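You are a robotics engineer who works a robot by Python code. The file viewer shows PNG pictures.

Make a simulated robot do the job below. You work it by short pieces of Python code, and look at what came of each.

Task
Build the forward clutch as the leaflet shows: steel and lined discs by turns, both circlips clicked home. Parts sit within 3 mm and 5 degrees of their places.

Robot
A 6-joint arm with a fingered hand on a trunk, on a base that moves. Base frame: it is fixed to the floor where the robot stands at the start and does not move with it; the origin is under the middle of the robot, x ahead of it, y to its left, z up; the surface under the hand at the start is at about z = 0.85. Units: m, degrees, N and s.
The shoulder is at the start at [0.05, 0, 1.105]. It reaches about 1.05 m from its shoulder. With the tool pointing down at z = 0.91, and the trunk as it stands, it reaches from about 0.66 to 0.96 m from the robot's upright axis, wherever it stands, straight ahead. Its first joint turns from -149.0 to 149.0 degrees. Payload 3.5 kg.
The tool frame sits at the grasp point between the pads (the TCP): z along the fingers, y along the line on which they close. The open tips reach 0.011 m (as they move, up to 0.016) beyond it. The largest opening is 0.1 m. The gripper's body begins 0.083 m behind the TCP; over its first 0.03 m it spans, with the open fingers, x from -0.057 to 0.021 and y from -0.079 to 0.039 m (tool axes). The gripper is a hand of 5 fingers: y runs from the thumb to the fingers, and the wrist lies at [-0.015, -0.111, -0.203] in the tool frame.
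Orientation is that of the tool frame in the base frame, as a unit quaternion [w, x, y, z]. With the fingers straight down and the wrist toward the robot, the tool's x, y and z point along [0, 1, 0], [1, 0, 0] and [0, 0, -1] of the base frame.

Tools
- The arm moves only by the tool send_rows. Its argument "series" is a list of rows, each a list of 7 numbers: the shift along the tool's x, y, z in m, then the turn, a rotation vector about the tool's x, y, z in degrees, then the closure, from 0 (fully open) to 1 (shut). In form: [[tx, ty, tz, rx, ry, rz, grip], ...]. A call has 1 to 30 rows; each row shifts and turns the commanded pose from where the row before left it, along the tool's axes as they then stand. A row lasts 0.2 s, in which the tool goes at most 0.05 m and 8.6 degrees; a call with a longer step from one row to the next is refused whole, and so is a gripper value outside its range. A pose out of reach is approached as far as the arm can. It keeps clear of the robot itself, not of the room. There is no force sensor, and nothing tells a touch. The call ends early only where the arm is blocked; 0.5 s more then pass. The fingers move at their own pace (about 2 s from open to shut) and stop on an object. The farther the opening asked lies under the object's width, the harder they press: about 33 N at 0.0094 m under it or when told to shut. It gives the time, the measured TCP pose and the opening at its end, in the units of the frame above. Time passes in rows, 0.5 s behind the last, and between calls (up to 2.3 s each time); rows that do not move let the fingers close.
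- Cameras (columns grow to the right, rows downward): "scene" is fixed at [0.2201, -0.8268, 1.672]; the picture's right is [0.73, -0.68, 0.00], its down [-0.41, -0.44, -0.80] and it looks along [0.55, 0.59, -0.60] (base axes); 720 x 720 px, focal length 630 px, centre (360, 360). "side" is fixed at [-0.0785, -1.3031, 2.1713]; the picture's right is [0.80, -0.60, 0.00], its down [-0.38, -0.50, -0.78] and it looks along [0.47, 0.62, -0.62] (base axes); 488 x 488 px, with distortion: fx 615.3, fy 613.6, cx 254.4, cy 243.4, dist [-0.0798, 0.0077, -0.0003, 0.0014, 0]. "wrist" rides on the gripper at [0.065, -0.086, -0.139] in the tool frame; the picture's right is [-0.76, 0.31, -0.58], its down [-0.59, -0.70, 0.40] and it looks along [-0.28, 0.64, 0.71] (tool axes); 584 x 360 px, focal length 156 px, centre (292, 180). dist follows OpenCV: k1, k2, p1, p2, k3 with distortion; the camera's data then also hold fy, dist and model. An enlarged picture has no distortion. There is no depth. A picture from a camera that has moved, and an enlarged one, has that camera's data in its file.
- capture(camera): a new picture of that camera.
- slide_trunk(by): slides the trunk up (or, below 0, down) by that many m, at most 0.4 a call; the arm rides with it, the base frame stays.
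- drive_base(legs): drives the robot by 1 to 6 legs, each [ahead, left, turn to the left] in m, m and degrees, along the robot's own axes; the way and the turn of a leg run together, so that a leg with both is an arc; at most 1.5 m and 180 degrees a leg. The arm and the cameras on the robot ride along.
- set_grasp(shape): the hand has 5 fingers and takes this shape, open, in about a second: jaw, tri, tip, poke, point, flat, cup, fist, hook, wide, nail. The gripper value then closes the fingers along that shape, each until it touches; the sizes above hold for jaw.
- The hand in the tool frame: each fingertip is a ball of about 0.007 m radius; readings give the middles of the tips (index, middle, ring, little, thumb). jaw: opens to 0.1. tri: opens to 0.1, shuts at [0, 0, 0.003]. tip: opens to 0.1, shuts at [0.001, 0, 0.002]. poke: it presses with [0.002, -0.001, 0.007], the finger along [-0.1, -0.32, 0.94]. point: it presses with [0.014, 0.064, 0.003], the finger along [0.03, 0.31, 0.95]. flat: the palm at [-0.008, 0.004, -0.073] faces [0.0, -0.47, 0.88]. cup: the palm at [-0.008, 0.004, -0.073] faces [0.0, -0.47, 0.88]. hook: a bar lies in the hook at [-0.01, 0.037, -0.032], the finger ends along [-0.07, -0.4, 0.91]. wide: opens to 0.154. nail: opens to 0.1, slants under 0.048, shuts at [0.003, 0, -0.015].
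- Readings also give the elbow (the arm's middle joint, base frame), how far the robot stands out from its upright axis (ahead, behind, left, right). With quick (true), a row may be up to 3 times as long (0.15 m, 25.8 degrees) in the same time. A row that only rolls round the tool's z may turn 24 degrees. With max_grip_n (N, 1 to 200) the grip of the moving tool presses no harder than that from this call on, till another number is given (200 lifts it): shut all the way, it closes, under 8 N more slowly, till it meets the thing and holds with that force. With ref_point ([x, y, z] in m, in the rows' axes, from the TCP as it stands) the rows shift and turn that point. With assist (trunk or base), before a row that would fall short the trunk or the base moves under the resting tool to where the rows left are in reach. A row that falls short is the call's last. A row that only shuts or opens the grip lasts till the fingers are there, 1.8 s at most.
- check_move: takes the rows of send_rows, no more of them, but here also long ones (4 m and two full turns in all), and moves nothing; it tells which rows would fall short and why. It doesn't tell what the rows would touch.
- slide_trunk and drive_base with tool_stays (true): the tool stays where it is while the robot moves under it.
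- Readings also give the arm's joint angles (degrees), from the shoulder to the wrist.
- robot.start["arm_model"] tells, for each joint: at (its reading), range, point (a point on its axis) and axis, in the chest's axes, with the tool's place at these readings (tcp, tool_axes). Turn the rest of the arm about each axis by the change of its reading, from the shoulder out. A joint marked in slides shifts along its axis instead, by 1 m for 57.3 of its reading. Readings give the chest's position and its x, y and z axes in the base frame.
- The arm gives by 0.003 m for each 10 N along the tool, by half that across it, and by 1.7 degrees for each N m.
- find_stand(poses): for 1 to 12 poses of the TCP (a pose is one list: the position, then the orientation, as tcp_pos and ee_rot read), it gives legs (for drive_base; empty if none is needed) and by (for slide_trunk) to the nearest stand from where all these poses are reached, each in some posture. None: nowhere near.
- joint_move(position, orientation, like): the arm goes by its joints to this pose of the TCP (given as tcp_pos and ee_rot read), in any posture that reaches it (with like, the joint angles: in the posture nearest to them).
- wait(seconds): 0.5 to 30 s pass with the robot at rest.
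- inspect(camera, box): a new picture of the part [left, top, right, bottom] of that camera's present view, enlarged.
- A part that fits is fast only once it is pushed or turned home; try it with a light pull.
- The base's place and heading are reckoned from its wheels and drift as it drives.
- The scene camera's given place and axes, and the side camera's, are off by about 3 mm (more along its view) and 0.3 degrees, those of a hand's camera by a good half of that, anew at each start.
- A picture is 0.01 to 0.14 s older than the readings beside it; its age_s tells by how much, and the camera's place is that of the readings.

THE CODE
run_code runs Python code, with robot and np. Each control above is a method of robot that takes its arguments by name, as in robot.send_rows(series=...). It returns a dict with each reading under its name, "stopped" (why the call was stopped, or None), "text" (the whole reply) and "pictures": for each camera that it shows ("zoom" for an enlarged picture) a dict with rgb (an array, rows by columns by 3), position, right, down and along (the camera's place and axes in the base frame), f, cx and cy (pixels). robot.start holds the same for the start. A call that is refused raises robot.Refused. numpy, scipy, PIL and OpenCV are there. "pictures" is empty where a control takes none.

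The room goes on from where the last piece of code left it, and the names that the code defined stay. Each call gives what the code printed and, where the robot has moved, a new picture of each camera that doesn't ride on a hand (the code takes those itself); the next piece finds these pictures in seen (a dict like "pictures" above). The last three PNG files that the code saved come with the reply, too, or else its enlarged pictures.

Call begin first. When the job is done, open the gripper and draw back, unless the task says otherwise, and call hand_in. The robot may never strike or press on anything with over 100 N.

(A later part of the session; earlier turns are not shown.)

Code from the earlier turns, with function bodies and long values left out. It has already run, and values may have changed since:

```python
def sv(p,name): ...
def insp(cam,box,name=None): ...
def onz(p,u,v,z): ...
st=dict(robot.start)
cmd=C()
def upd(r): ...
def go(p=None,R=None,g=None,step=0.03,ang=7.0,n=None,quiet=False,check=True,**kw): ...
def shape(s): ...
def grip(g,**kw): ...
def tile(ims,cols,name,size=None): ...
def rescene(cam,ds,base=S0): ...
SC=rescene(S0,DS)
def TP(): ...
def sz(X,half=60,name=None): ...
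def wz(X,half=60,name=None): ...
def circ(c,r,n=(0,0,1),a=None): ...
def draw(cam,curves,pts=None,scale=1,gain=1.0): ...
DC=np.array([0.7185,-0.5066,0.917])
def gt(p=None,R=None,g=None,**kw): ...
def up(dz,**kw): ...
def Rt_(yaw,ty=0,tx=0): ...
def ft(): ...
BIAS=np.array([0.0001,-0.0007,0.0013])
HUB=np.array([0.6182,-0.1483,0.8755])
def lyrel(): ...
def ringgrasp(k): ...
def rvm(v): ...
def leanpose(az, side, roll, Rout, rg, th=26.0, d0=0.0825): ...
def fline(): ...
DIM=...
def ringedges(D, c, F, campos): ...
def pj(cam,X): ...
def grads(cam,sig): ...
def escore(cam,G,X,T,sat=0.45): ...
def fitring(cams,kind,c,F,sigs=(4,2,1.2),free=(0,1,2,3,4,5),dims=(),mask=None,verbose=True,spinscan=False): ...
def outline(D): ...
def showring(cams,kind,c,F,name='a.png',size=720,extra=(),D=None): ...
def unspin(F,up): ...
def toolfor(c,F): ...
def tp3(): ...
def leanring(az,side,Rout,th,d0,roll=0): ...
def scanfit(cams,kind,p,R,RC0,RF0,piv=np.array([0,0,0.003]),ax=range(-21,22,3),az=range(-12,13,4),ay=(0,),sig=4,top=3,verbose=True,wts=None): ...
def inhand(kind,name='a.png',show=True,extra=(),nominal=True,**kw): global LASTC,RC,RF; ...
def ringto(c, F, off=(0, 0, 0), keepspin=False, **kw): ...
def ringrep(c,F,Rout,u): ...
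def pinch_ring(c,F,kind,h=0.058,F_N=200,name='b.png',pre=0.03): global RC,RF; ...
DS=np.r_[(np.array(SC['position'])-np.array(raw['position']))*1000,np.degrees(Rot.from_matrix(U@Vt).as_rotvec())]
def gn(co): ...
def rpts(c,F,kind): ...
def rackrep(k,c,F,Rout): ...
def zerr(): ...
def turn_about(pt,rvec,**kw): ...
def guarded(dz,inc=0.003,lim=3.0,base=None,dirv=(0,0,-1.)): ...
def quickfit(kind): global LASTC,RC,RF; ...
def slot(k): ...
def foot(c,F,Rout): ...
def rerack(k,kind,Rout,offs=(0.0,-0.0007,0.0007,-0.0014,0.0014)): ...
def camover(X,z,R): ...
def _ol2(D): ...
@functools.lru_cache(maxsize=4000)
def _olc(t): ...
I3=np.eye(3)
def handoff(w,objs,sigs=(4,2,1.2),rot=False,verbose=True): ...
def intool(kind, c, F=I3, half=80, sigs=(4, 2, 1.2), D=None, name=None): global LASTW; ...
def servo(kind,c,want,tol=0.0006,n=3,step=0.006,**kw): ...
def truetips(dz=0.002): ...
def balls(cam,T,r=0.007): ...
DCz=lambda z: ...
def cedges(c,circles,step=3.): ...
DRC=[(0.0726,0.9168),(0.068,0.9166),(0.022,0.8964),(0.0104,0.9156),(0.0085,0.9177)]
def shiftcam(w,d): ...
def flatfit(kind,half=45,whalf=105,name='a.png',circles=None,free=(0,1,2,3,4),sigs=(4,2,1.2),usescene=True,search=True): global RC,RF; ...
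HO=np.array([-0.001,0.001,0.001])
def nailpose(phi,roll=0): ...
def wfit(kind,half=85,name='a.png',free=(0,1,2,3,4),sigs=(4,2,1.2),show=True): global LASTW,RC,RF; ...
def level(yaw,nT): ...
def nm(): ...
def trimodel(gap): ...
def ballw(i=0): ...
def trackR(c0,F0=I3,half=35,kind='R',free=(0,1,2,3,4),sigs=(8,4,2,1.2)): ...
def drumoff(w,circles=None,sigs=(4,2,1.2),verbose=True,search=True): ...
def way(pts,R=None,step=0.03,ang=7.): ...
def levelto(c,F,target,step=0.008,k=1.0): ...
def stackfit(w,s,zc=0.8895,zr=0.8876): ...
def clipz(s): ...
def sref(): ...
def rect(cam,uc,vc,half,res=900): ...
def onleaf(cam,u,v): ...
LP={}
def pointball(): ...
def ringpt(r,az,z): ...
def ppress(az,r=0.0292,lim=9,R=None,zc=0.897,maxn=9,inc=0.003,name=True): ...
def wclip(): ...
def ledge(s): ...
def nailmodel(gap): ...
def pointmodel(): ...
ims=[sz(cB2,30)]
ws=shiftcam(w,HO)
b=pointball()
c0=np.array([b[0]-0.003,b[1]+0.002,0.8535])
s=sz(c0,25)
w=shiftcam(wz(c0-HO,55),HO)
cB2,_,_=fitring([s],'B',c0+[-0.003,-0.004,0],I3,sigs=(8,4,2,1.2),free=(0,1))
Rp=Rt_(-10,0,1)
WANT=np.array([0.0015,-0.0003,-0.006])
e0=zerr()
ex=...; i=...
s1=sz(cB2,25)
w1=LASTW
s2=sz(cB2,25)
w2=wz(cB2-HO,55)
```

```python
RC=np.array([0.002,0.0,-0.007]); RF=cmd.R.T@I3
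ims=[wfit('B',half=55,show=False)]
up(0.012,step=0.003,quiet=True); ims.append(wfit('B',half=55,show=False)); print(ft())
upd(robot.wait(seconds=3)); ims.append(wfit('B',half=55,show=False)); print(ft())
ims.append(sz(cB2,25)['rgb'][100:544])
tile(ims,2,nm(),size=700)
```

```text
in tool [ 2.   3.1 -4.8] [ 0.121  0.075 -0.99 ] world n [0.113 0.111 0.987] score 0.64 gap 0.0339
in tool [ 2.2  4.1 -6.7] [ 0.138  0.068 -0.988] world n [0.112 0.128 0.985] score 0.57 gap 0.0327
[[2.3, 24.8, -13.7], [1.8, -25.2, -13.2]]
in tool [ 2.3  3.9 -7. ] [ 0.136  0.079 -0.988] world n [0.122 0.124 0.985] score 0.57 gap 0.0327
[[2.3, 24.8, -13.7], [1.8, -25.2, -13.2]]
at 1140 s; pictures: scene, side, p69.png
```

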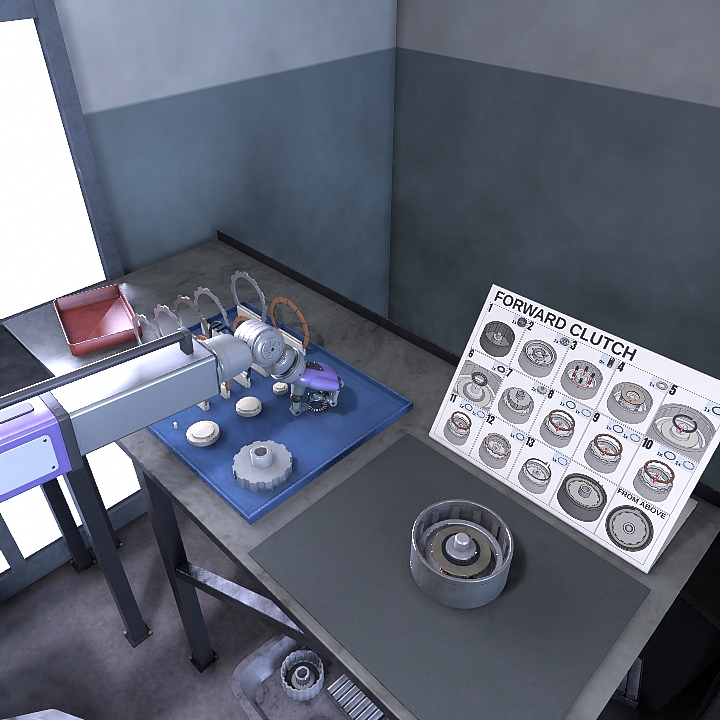

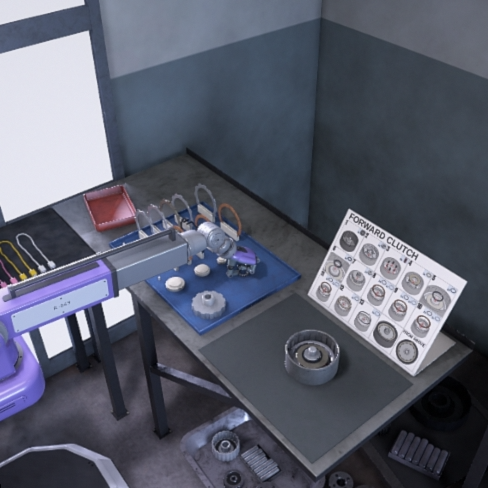

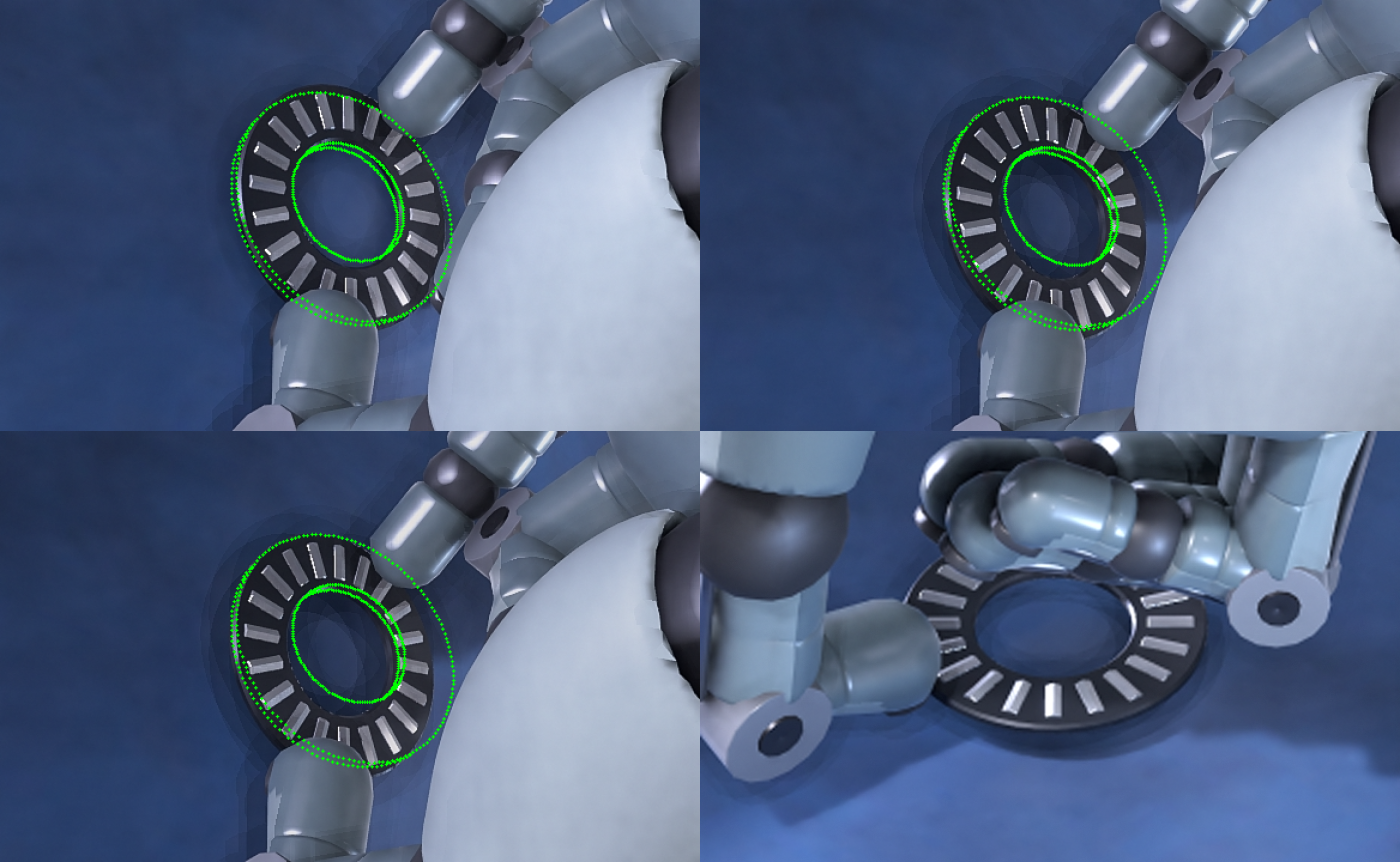

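```python
def multifit(cams,kind,p,R,RC0,tilts,offs,sigs=(3,1.2),free=(0,1,2,3,4),top=4,base=np.diag([1,-1,-1.])):
    G=[grads(k,2.5) for k in cams]; G1=[grads(k,1.2) for k in cams]; D=DIM[kind]; cand=[]
    for t in tilts:
        for o in offs:
            c=p+R@(RC0+np.array(o)*1e-3); F=R@rvm([t[0],t[1],0])@base
            cand.append((sum(escore(k,g,*ringedges(D,c,F,np.array(k['position']))) for k,g in zip(cams,G)),c,F))
    cand.sort(key=lambda o:-o[0]); out=[]
    for _,c,F in cand[:top]:
        c,F,_=fitring(cams,kind,c,F,sigs=sigs,free=free,verbose=False)
        out.append((np.mean([escore(k,g,*ringedges(D,c,F,np.array(k['position']))) for k,g in zip(cams,G1)]),c,F))
    return max(out,key=lambda o:o[0])
TL_=[(a,b) for a in (-6,0,6) for b in (-12,-6,0,6,12)]; OF_=[(i,j,k) for i in (-1.5,0,1.5) for j in (-2,0,2) for k in (-1.5,0,1.5)]
def bfit(over=True,name=True):
    global RC,RF
    p,R=TP(); w=wz(p+R@RC,60)
    if over: w0=drumoff(wz(DCz(0.9)-HO,105))
    w=shiftcam(w,HO); p=p+HO; s=sz(p+R@RC,25)
    sc,c,F=multifit([s,w],'B',p,R,RC,TL_,OF_); RC=R.T@(c-p); RF=R.T@F
    print('score %.2f'%sc,'off %.1f %.1f z %.4f tilt %.1f %.1f'%((c[0]-DC[0])*1000,(c[1]-DC[1])*1000,c[2],np.degrees(F[0,2]),np.degrees(F[1,2])),(RC*1000).round(1),RF[:,2].round(3),st['finger_gap'])
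    showring([s,w],'B',c,F,name=nm(),size=800,extra=[cedges(DC,DRC,4.)[0]] if over else ())
    return c,F
RC=np.array([0.002,0.001,-0.007]); c,F=bfit(False)
Rl=level(-35,RF[:,2]); p0=cmd.p+BIAS
way([p0+[0,0,0.02],(np.array([0.77,-0.25,0.90])-Rl@RC,Rl),np.array([0.74,-0.38,0.935])-Rl@RC,DCz(0.932)-Rl@RC-[-0.004,0,0.003]],step=0.022,ang=5)
HO[:]=[-0.002,0.001,0.003]; c,F=bfit()
```

```text
score 0.66 off 73.6 418.9 z 0.8618 tilt -1.1 -3.8 [ 2.8  2.6 -5.5] [-0.077 -0.025 -0.997] 0.0327
HO [-3.4  1.6  2.4] score 0.738
score 0.67 off -1.0 2.8 z 0.9335 tilt 4.9 0.3 [ 3.5  2.6 -5.4] [-0.03   0.043 -0.999] 0.0328
at 1146 s; pictures: scene, side, p70.png, p71.png
```

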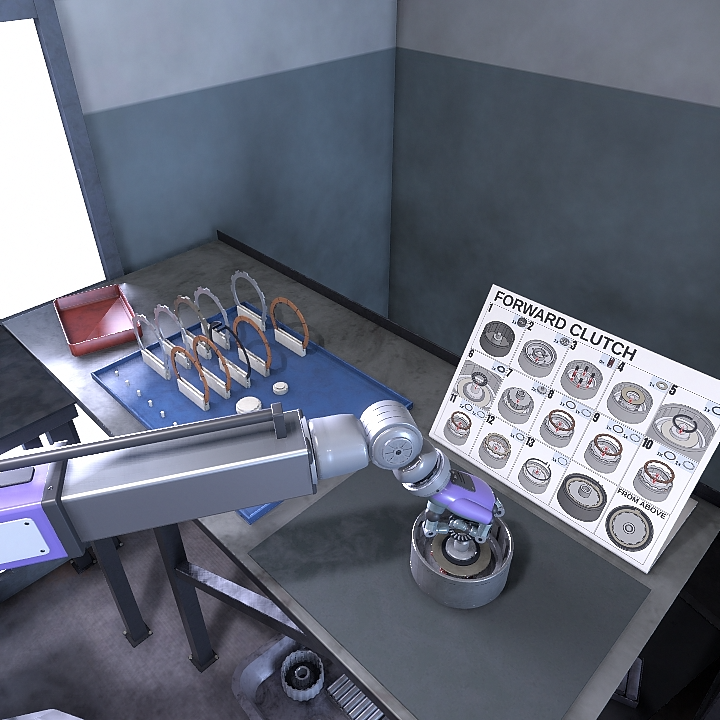

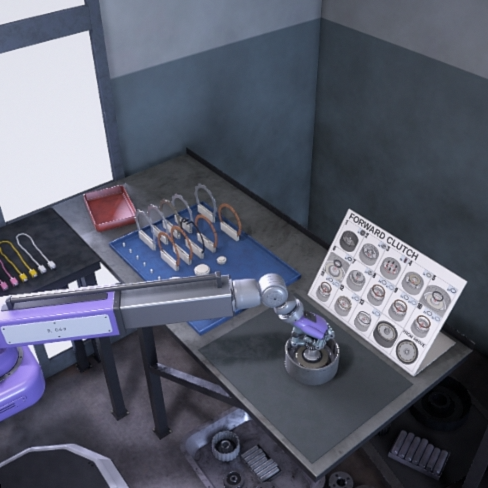

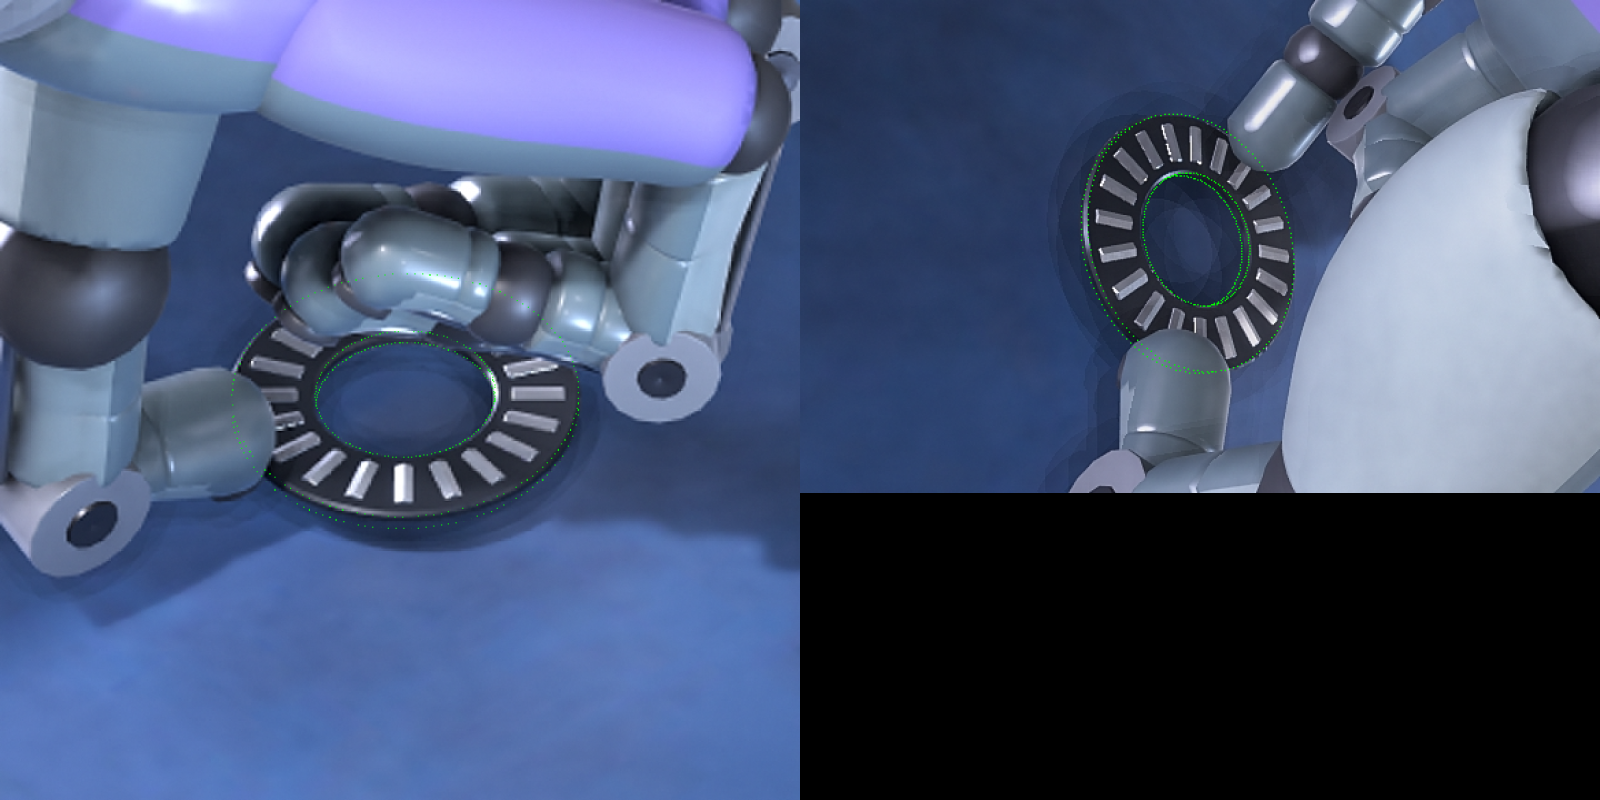

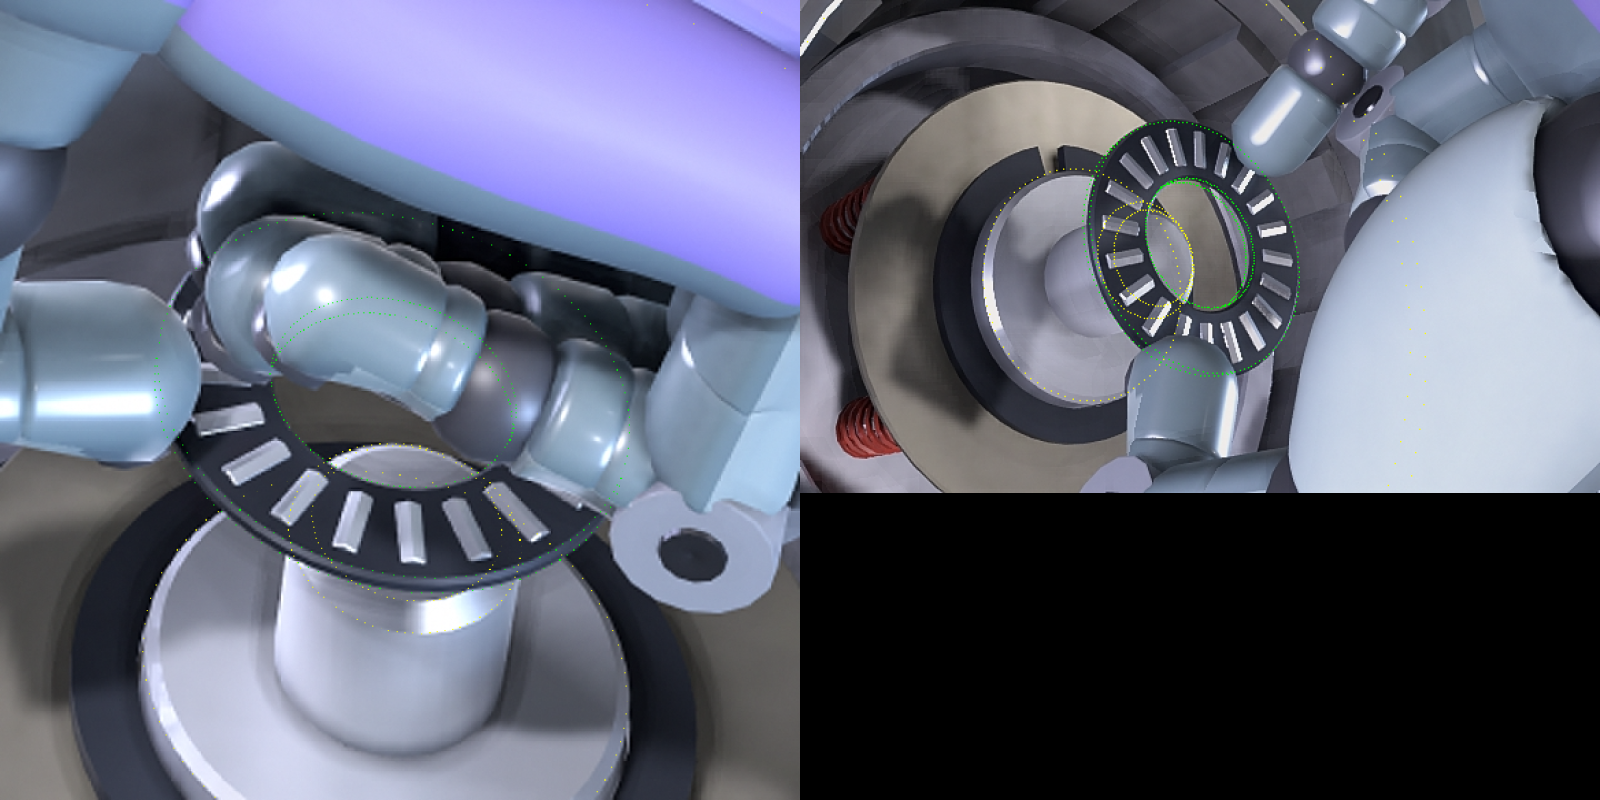

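```python
levelto(c,F,DCz(0.9215),step=0.005,k=0.7)
TL_=[(a,b) for a in (-4,0,4) for b in (-4,0,4,8)]; OF_=[(i,j,k) for i in (-1,0,1) for j in (-1,0,1) for k in (-1,0,1)]
c,F=bfit()
```

```text
HO [-2.7  0.8  2.1] score 0.691
score 0.62 off -0.9 -1.4 z 0.9213 tilt 1.6 2.3 [ 3.1  2.5 -5.9] [ 0.001  0.022 -1.   ] 0.0328
at 1147 s; pictures: scene, side, p72.png
```

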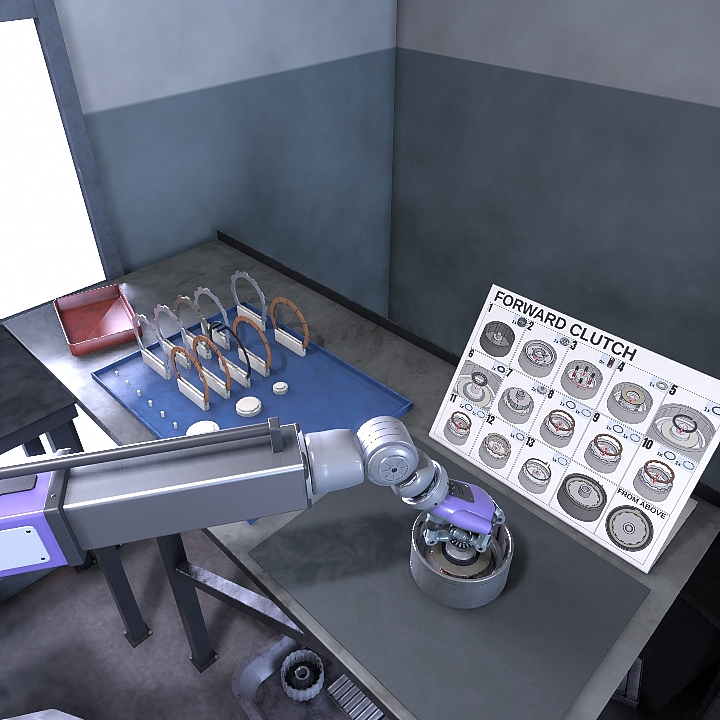

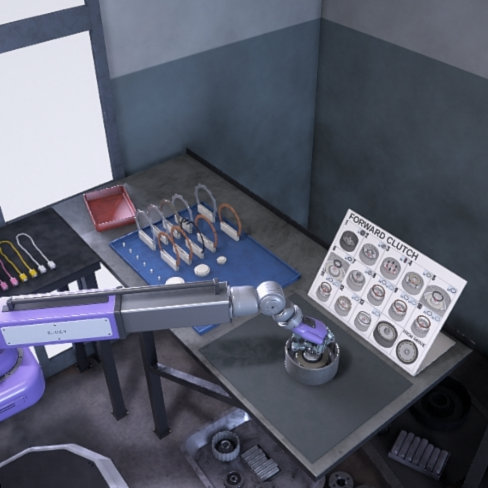

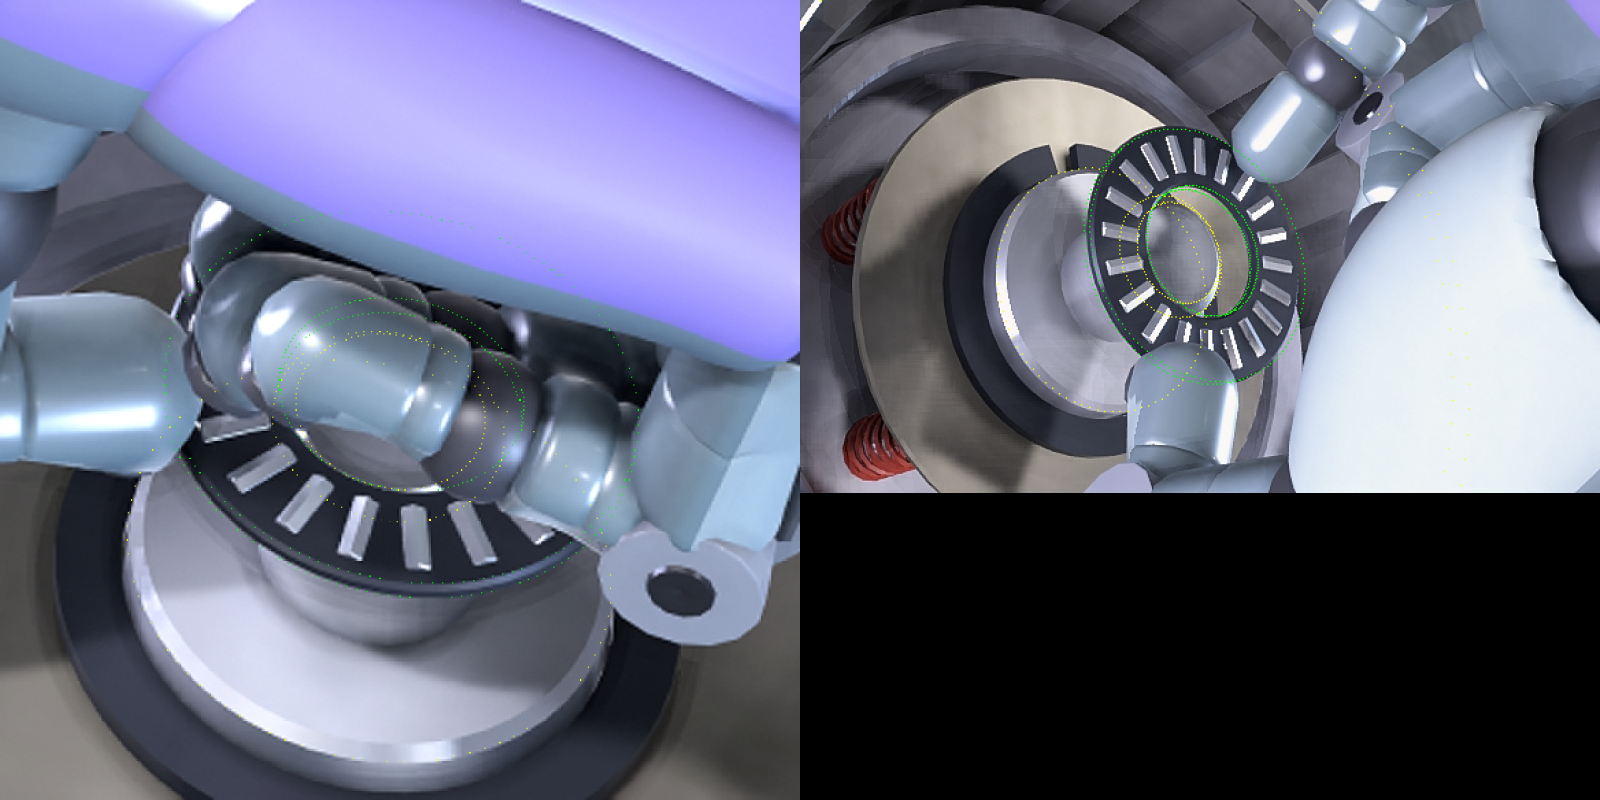

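```python
go(cmd.p+np.r_[DC[:2]-c[:2],-0.001],step=0.002,quiet=True)
up(-0.009,step=0.0015,quiet=True)
c,F=bfit(); print(ft(),zerr())
```

```text
HO [-2.8  1.4  2.5] score 0.747
score 0.61 off 1.2 1.4 z 0.9138 tilt 4.2 13.3 [ 3.4  3.  -7.3] [ 0.185 -0.053 -0.981] 0.0331
[[1.5, 24.3, -13.4], [1.9, -24.5, -15.2]] 7.4503316464232805
at 1149 s; pictures: scene, side, p73.png
```

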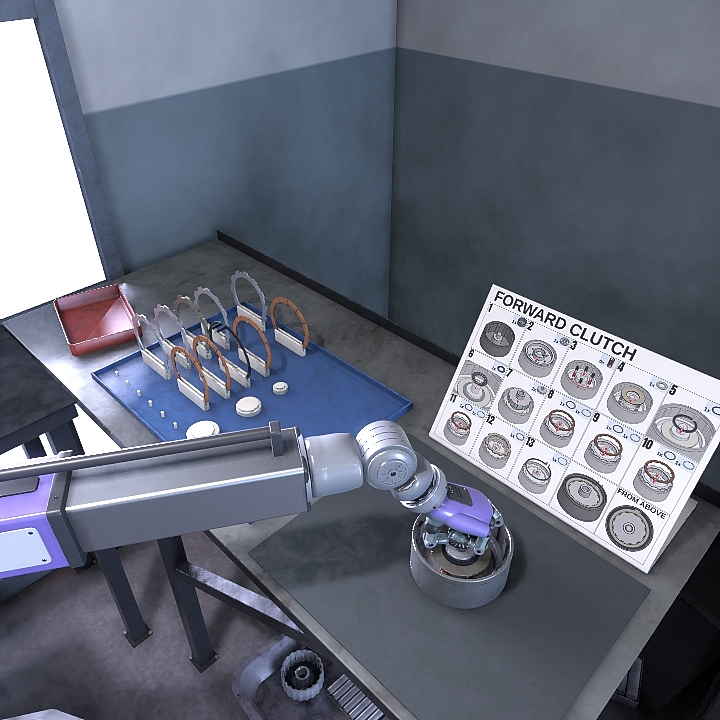

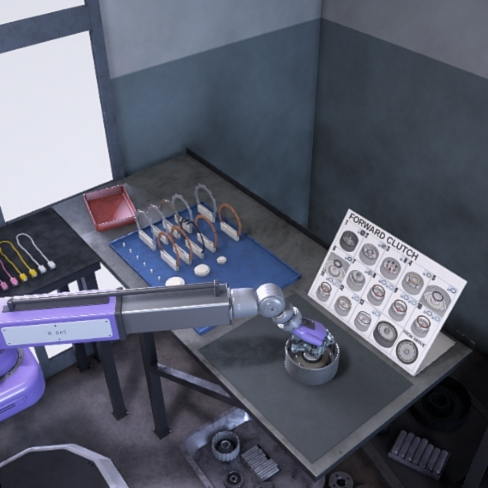

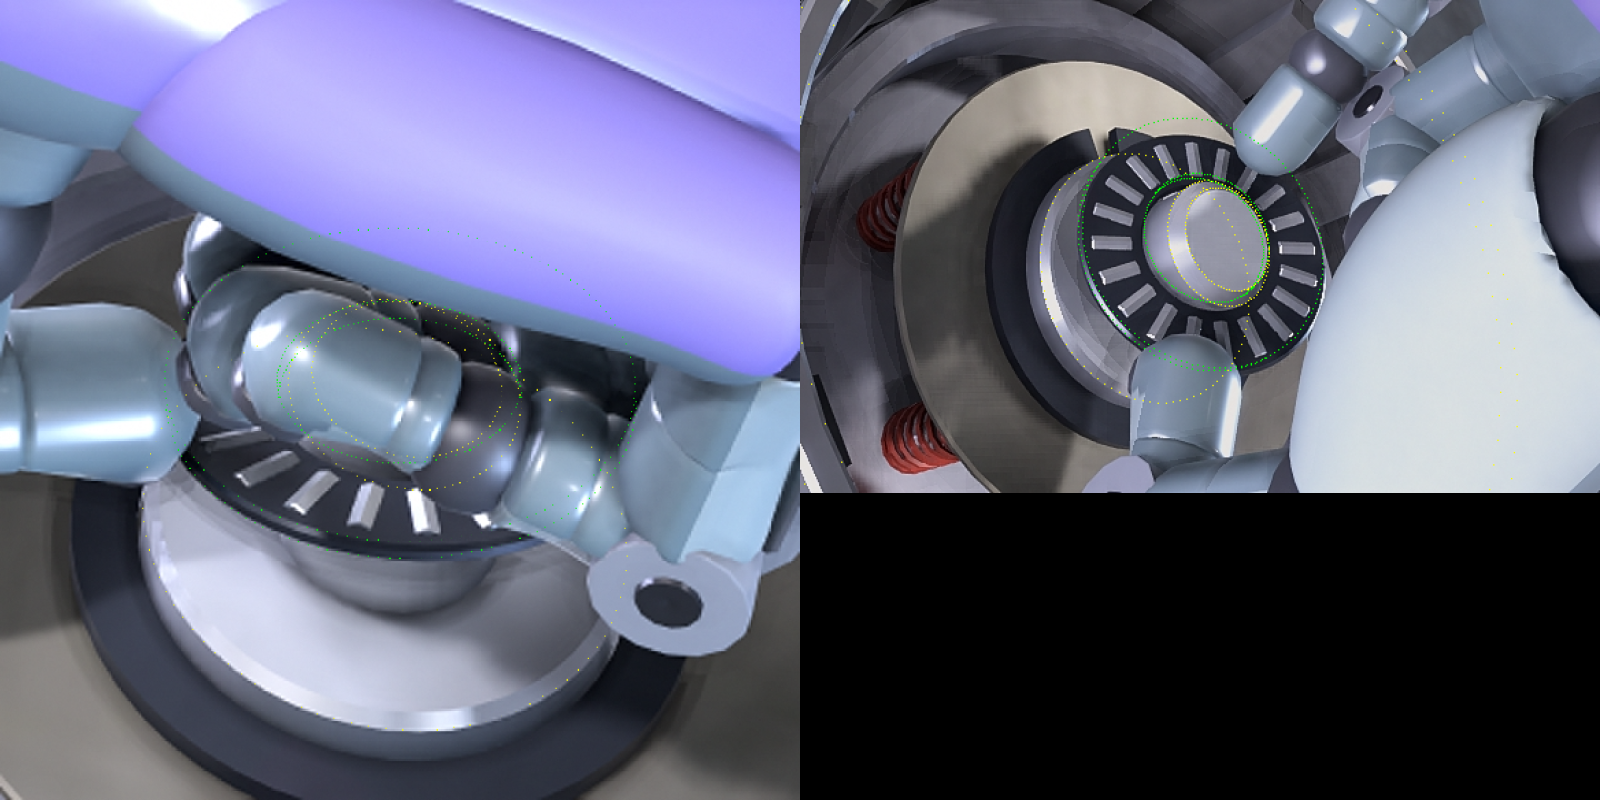

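```python
go(cmd.p+[-0.0011,-0.0017,0],step=0.001,quiet=True)
up(-0.003,step=0.001,quiet=True)
TL_=[(a,b) for a in (-4,0,4) for b in (-24,-18,-12,-6,0,6)]
c,F=bfit(); print(ft(),zerr())
```

```text
HO [-3.2  1.8  2.2] score 0.722
score 0.55 off 0.6 -0.9 z 0.9106 tilt 9.0 16.8 [ 3.5  4.4 -7.2] [ 0.284 -0.022 -0.958] 0.0336
[[3.6, 24.5, -14.5], [2.2, -24.4, -14.5]] 7.9503316464233365
at 1151 s; pictures: scene, side, p74.png
```

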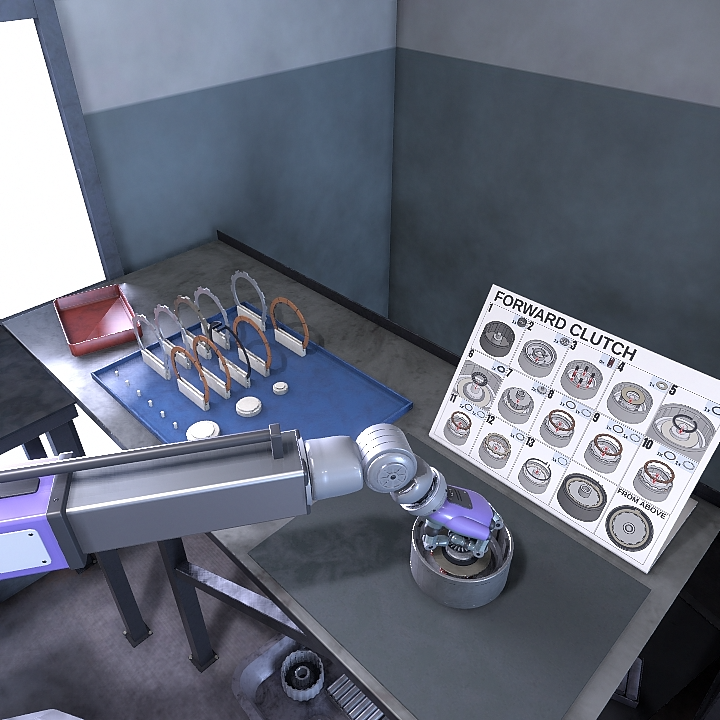

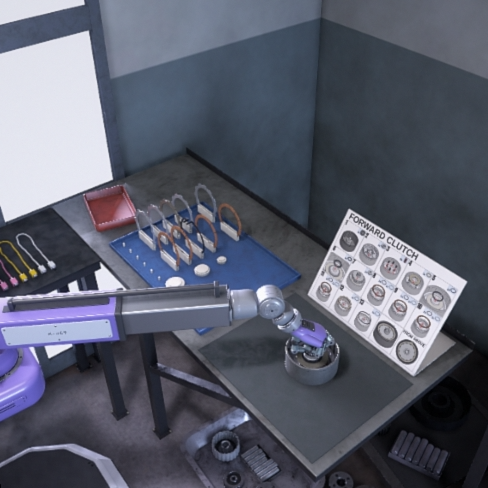

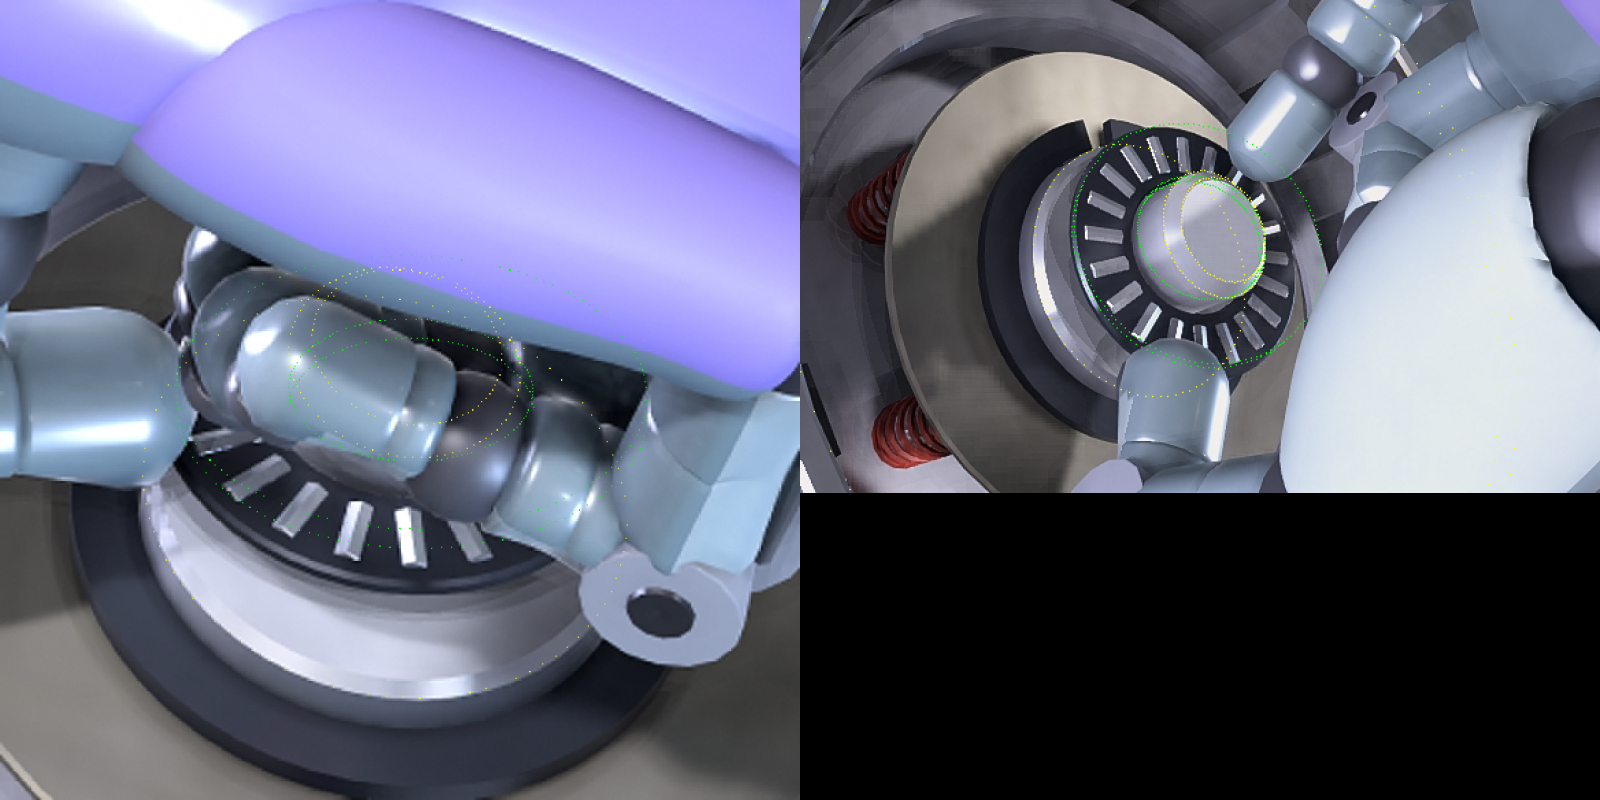

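```python
up(-0.005,step=0.0012,quiet=True); print(zerr(),ft())
grip(0.50,max_grip_n=15); print(ft())
w1=wz(DCz(0.9)-HO,60)
up(0.012,step=0.004,quiet=True); up(0.05,step=0.02,quiet=True)
w=drumoff(wz(DCz(0.9)-HO,80))
gt([0.66,-0.30,1.0],Rt_(-40),step=0.04,quiet=True)
s=sref(); c,F,_=fitring([s,w],'B',DCz(0.899),I3,free=(0,1,2,3,4),sigs=(3,1.2)); print((c-DCz(0))*1000)
tile([s,draw(w,[ringedges(DIM['B'],c,F,np.array(w['position']))[0]],scale=1.4)],2,nm())
```

```text
7.5503316464233805 [[3.6, 24.5, -14.5], [2.2, -24.4, -14.5]]
[[1.1, 32.3, -13.1], [1.6, -31.6, -12.2]]
HO [-3.9  0.4  1.9] score 0.747
ring c [ 0.718  -0.5064  0.8979] n [-0.002 -0.022  1.   ] score 0.682 {}
[ -0.4649   0.1742 897.9279]
at 1158 s; pictures: scene, side, p75.png
```

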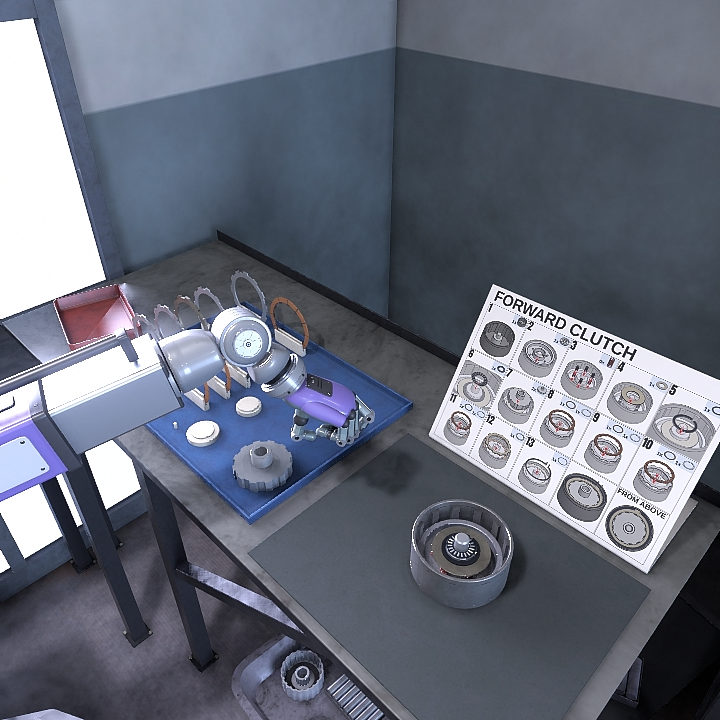

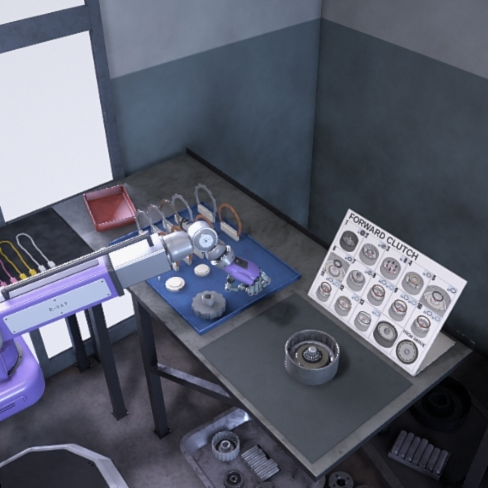

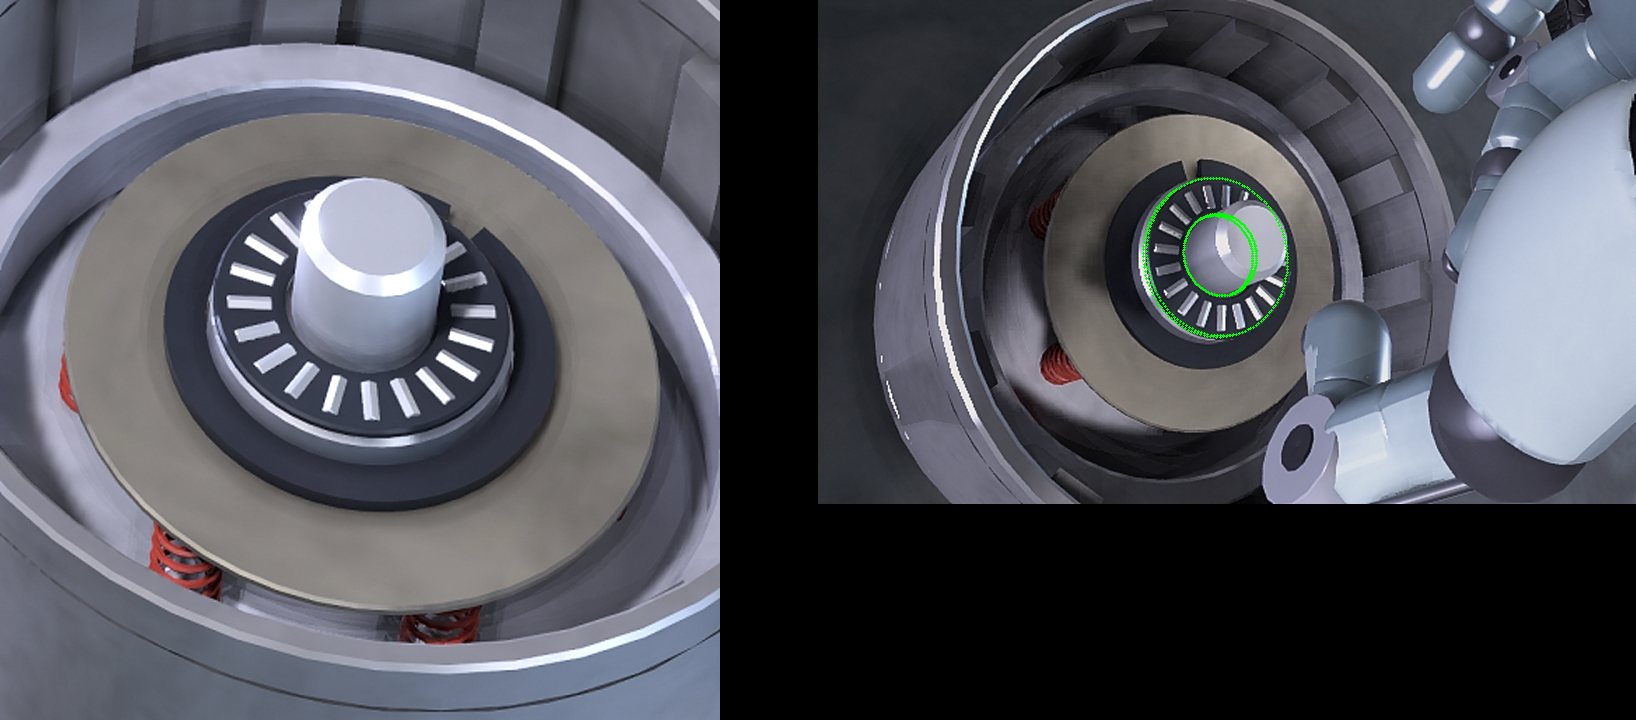

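```python
for name,(u,v) in {'13':(535,474),'F1':(581,497),'F2':(630,526),'8':(558,425),'12':(496,450),'9':(605,450)}.items():
    l=min(u-50,620); z=rescene(insp('scene',[l,v-50,l+100,v+50]),DS); uc,vc=onleaf(SC,u,v); LP[name]=rect(z,uc,vc,0.04)
tile([LP['F1'],LP['F2']],2,nm()); tile([LP['8'],LP['13']],2,nm())
sh=sz(np.array([HUB[0],HUB[1],0.878]),40)
sv(draw(sh,[circ([HUB[0],HUB[1],0.8755],0.0515),circ([HUB[0],HUB[1],0.8755],0.0477),circ([HUB[0],HUB[1],0.898],0.0179),circ([HUB[0],HUB[1],0.899],0.0118)]),nm())
```

```text
at 1158 s; pictures: p76.png, p77.png, p78.png
```

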